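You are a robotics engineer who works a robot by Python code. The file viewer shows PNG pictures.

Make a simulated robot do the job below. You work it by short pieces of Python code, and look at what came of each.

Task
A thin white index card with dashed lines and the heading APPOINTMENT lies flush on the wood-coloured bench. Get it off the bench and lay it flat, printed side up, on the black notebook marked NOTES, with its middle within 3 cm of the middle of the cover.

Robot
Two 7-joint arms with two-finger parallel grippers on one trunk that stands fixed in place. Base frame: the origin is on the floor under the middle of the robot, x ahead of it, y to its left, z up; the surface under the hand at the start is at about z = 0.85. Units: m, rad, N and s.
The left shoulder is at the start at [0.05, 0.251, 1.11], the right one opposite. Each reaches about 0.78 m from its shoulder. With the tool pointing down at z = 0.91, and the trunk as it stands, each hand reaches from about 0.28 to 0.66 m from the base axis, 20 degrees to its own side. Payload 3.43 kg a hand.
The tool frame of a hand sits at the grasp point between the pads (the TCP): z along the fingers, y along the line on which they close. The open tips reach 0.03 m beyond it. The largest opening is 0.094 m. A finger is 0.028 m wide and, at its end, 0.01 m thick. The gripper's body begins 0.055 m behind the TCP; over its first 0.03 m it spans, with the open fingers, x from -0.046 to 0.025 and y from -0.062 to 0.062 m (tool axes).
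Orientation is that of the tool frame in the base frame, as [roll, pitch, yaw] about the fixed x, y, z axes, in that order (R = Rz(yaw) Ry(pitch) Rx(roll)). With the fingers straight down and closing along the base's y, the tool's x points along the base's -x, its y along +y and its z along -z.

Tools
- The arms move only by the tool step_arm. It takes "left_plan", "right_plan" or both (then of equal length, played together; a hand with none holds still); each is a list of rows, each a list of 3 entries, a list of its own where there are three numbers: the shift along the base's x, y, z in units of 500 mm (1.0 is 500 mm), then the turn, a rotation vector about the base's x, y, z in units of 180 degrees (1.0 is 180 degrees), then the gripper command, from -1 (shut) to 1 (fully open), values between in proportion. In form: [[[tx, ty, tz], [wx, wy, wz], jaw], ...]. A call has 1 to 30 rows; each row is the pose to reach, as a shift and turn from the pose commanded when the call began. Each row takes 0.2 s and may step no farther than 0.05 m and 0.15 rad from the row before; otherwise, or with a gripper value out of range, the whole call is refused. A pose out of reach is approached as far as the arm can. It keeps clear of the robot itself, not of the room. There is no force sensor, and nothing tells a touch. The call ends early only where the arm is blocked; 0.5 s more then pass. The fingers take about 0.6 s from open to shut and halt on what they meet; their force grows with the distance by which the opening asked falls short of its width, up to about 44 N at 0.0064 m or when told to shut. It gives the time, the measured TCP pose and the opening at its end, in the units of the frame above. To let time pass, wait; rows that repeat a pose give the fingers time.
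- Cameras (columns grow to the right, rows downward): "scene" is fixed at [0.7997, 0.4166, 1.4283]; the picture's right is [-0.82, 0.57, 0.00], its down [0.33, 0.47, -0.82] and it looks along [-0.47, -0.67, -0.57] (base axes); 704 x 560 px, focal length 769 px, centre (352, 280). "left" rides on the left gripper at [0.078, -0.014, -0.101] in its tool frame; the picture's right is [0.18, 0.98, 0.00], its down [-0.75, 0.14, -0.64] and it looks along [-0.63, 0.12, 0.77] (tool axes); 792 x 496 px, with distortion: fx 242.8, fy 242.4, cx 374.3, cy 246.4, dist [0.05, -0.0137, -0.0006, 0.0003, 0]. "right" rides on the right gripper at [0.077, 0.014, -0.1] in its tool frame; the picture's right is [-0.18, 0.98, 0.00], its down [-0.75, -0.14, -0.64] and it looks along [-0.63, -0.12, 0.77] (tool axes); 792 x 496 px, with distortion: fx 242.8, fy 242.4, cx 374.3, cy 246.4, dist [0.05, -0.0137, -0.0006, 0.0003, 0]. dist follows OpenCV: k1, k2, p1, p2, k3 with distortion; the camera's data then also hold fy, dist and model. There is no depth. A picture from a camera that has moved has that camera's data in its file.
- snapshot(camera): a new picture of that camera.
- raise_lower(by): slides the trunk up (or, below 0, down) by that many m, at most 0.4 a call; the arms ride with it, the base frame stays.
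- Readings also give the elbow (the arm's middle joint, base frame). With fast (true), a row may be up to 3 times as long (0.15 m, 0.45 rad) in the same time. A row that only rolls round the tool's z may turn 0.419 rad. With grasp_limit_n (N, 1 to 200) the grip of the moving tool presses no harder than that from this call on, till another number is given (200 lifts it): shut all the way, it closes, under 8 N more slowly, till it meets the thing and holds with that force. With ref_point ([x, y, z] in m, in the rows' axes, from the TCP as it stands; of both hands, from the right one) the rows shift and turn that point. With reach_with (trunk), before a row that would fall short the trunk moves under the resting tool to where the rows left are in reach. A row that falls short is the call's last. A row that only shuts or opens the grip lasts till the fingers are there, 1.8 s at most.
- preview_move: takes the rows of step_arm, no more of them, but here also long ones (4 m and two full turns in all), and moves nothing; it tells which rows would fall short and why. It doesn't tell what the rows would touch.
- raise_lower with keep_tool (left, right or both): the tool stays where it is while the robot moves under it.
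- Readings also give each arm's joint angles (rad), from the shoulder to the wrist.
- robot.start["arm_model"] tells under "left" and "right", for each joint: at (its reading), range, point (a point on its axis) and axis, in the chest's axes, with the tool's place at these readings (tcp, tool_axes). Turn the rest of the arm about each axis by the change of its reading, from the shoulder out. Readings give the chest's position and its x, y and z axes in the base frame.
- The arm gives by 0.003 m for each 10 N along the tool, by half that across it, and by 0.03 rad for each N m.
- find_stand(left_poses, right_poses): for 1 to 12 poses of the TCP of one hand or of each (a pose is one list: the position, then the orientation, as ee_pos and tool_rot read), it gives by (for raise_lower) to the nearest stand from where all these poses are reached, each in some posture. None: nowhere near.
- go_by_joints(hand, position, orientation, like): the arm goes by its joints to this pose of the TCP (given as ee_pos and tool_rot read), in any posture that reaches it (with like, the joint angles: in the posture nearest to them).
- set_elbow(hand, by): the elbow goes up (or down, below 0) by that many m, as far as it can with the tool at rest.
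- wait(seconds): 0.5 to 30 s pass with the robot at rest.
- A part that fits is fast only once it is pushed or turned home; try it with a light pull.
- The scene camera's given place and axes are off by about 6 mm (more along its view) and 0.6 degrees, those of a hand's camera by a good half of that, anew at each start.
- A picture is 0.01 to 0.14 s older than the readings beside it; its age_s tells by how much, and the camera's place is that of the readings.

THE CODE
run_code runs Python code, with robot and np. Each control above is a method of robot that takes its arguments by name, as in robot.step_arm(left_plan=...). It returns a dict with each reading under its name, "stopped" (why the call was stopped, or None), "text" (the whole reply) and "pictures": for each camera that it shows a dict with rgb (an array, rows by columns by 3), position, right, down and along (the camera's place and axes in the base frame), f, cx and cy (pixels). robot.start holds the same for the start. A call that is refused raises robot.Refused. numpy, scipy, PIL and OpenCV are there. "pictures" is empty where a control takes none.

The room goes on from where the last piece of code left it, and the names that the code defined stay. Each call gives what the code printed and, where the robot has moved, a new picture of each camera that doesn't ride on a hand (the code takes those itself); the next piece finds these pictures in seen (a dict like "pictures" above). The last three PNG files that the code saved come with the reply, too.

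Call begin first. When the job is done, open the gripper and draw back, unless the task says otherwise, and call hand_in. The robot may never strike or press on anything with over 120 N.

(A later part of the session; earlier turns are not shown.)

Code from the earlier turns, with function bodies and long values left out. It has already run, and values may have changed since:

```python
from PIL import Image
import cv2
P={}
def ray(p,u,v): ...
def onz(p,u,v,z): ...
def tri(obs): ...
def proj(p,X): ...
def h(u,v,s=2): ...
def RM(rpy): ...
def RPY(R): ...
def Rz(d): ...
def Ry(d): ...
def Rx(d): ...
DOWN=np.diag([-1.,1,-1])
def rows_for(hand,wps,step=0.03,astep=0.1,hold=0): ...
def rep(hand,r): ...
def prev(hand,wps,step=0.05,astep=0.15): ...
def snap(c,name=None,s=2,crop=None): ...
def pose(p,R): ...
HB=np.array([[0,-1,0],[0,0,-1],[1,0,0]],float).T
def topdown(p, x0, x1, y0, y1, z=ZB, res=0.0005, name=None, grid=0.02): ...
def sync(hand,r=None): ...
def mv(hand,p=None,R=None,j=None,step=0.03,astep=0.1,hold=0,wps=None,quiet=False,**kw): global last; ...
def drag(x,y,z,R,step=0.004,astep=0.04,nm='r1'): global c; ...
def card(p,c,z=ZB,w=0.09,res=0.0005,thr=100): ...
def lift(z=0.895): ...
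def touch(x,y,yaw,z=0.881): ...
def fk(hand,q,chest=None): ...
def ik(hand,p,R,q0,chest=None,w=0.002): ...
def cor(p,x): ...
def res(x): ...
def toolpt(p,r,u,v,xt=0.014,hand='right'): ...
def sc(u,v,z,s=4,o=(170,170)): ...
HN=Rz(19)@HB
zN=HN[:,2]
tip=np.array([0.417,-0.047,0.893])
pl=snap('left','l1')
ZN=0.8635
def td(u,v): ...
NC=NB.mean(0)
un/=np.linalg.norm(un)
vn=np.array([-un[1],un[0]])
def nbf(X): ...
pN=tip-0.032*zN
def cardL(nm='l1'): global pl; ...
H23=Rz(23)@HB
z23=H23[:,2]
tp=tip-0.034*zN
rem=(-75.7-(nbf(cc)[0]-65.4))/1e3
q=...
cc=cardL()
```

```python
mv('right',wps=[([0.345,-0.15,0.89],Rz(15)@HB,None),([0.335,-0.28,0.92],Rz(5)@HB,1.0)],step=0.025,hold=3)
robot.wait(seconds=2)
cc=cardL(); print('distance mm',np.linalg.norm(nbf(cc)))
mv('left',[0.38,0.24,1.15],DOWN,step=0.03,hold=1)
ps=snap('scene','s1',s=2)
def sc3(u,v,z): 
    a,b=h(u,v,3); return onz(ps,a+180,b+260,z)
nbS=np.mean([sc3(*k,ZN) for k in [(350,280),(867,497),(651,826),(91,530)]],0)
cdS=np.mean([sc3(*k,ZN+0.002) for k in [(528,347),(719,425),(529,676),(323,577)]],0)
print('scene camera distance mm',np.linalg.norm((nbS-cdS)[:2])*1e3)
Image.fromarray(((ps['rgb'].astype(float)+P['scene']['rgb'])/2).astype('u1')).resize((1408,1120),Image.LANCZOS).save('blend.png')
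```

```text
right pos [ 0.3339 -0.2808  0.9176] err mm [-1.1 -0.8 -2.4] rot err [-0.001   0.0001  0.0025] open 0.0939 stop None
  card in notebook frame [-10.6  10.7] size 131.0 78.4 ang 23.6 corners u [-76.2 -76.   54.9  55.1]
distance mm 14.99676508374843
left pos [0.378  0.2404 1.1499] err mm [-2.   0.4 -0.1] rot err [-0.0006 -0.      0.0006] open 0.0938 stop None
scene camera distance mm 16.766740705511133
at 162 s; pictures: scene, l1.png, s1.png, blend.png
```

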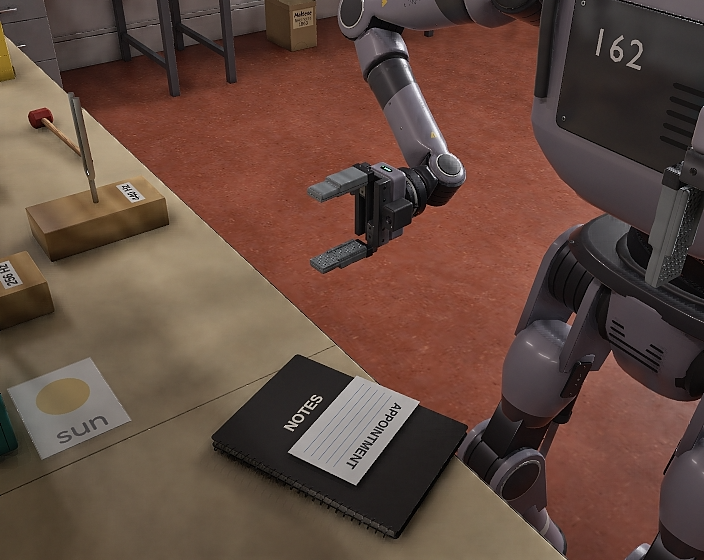

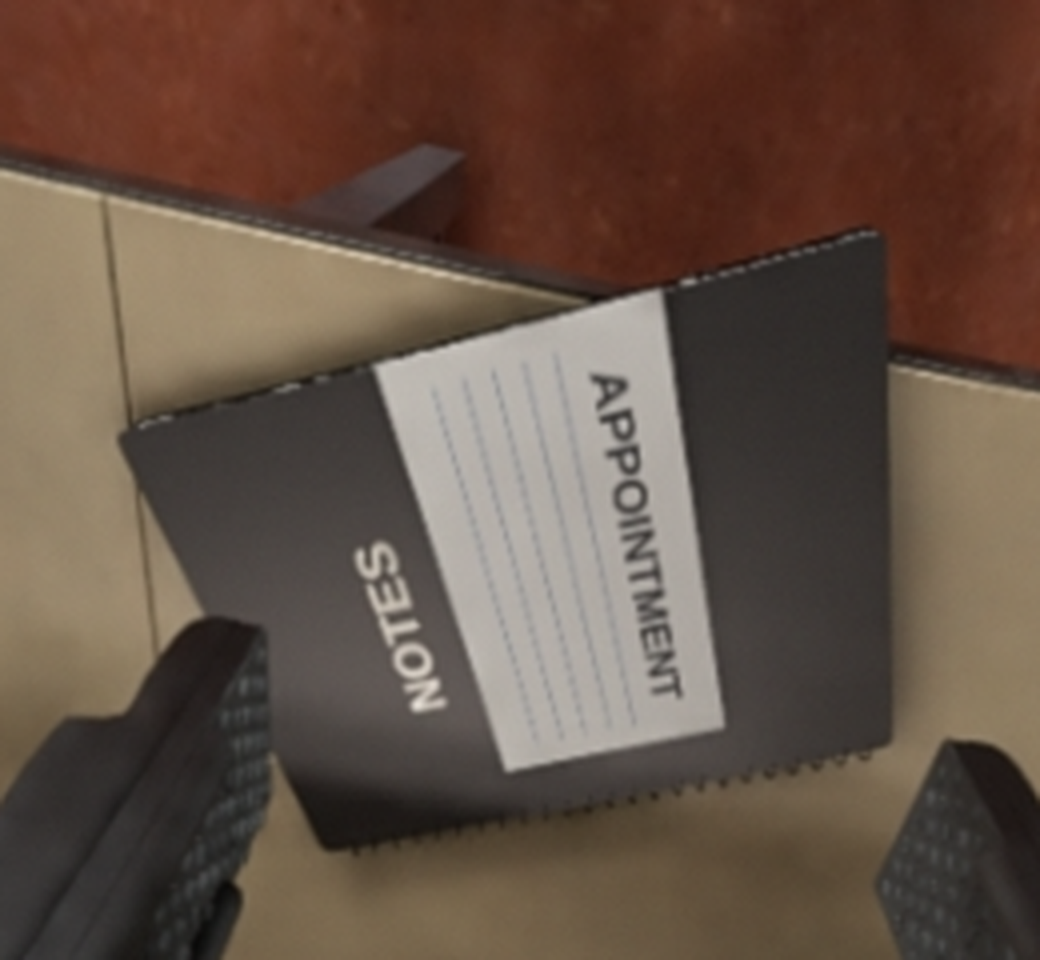

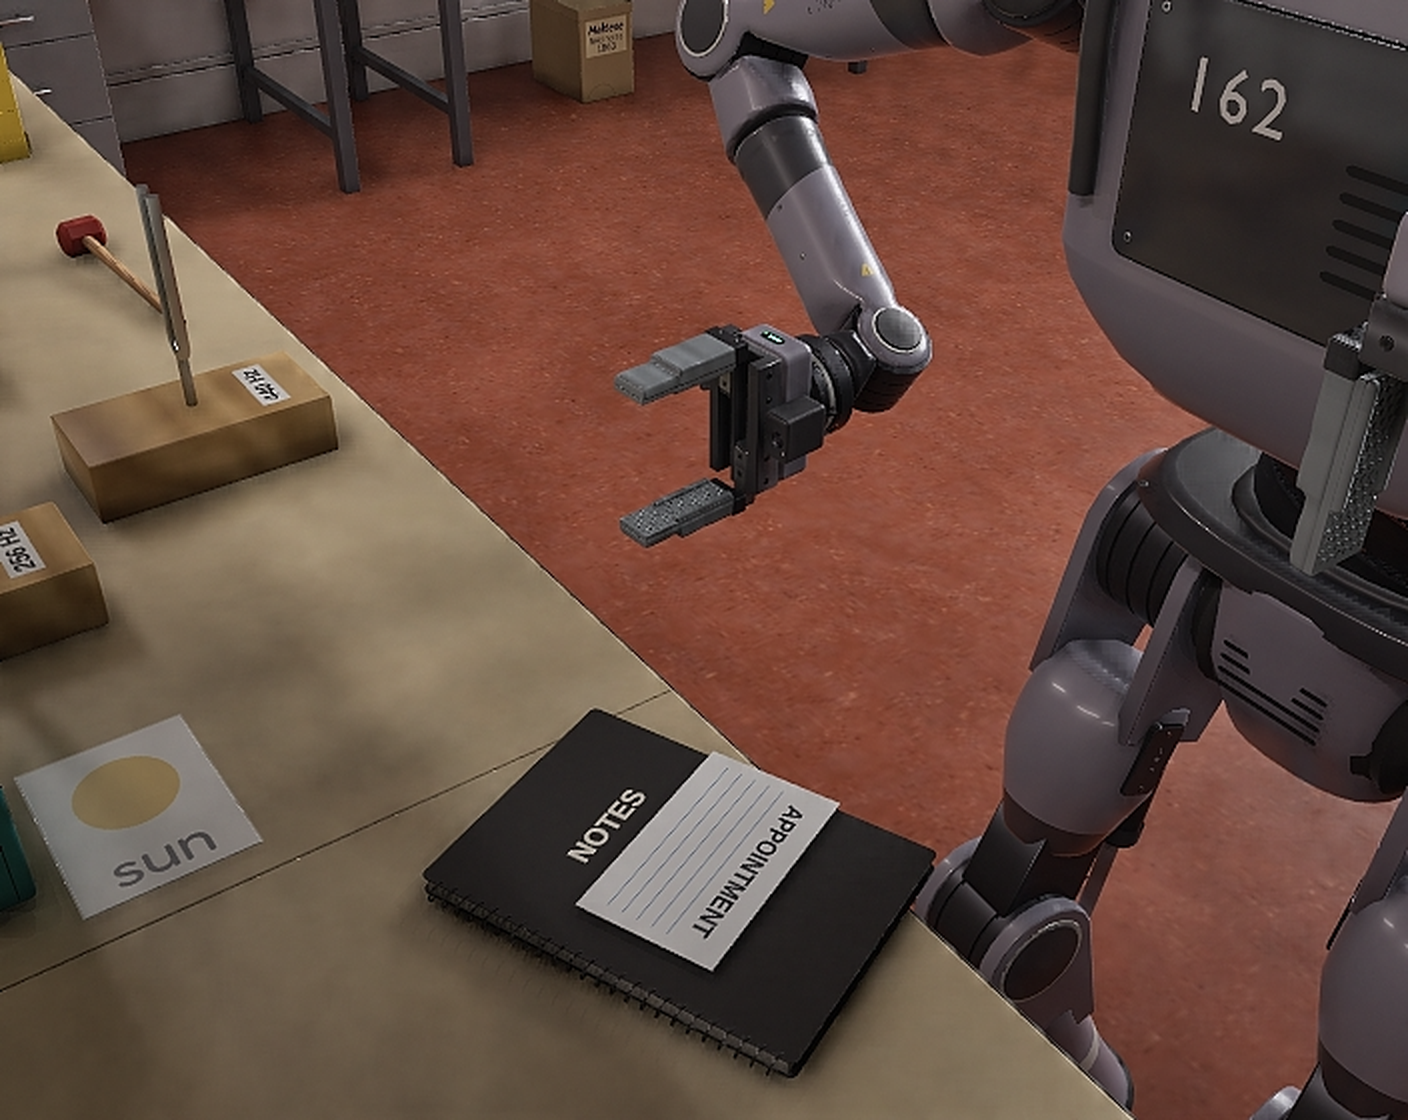

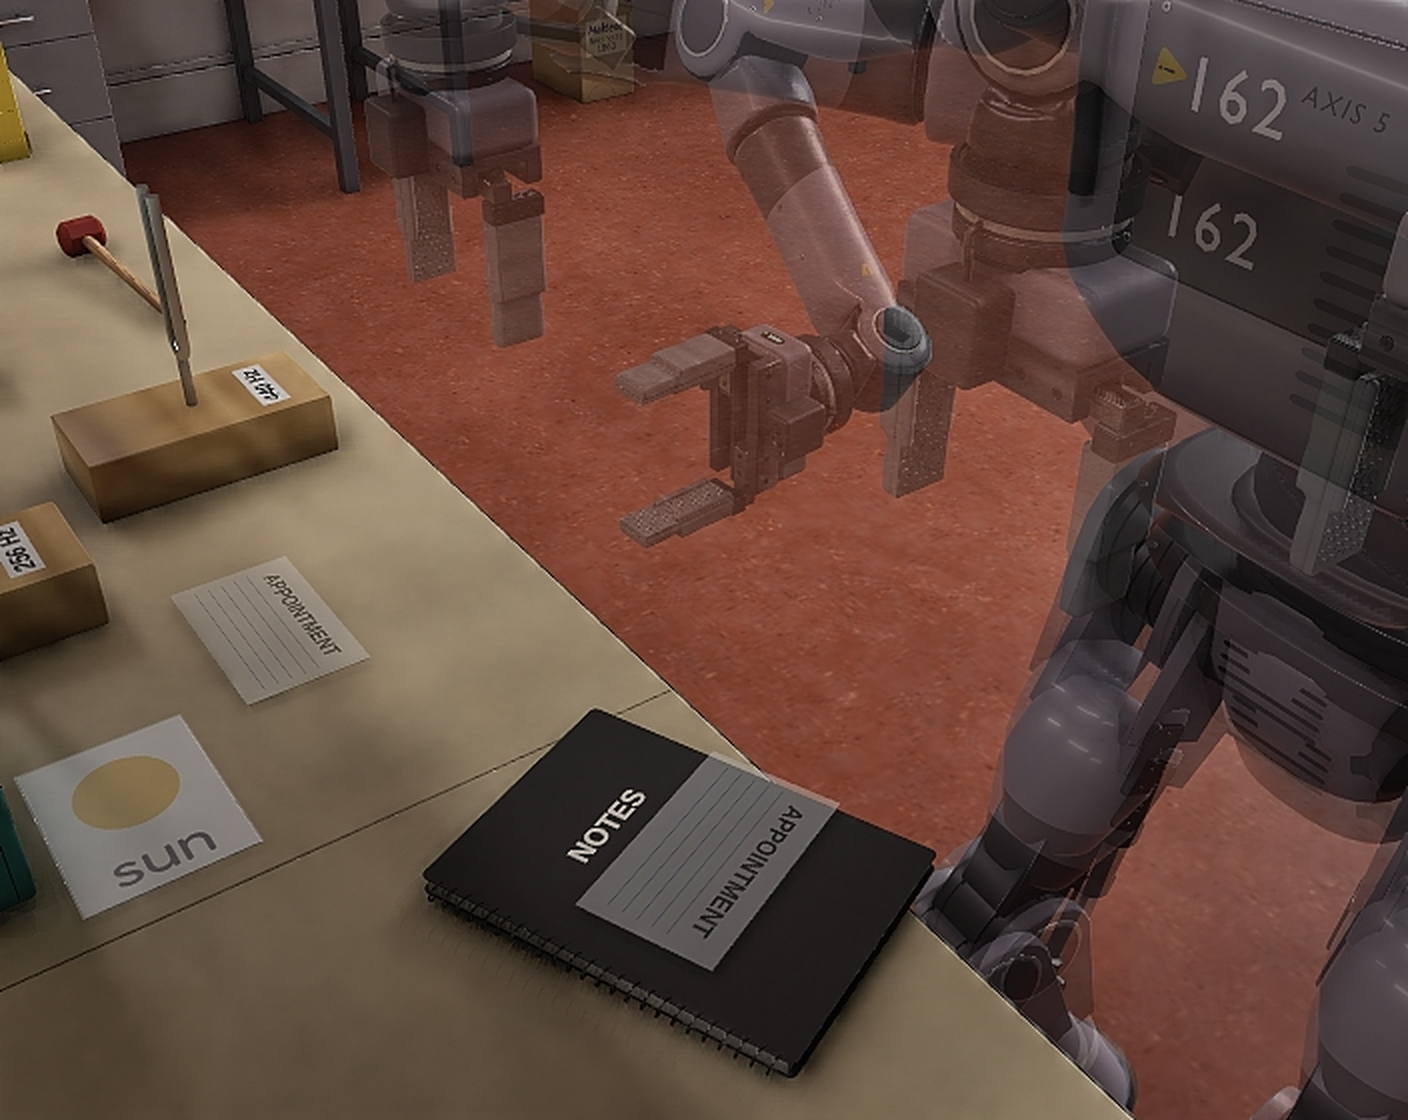

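Request:
hand_in()

```text
Handed in.
```

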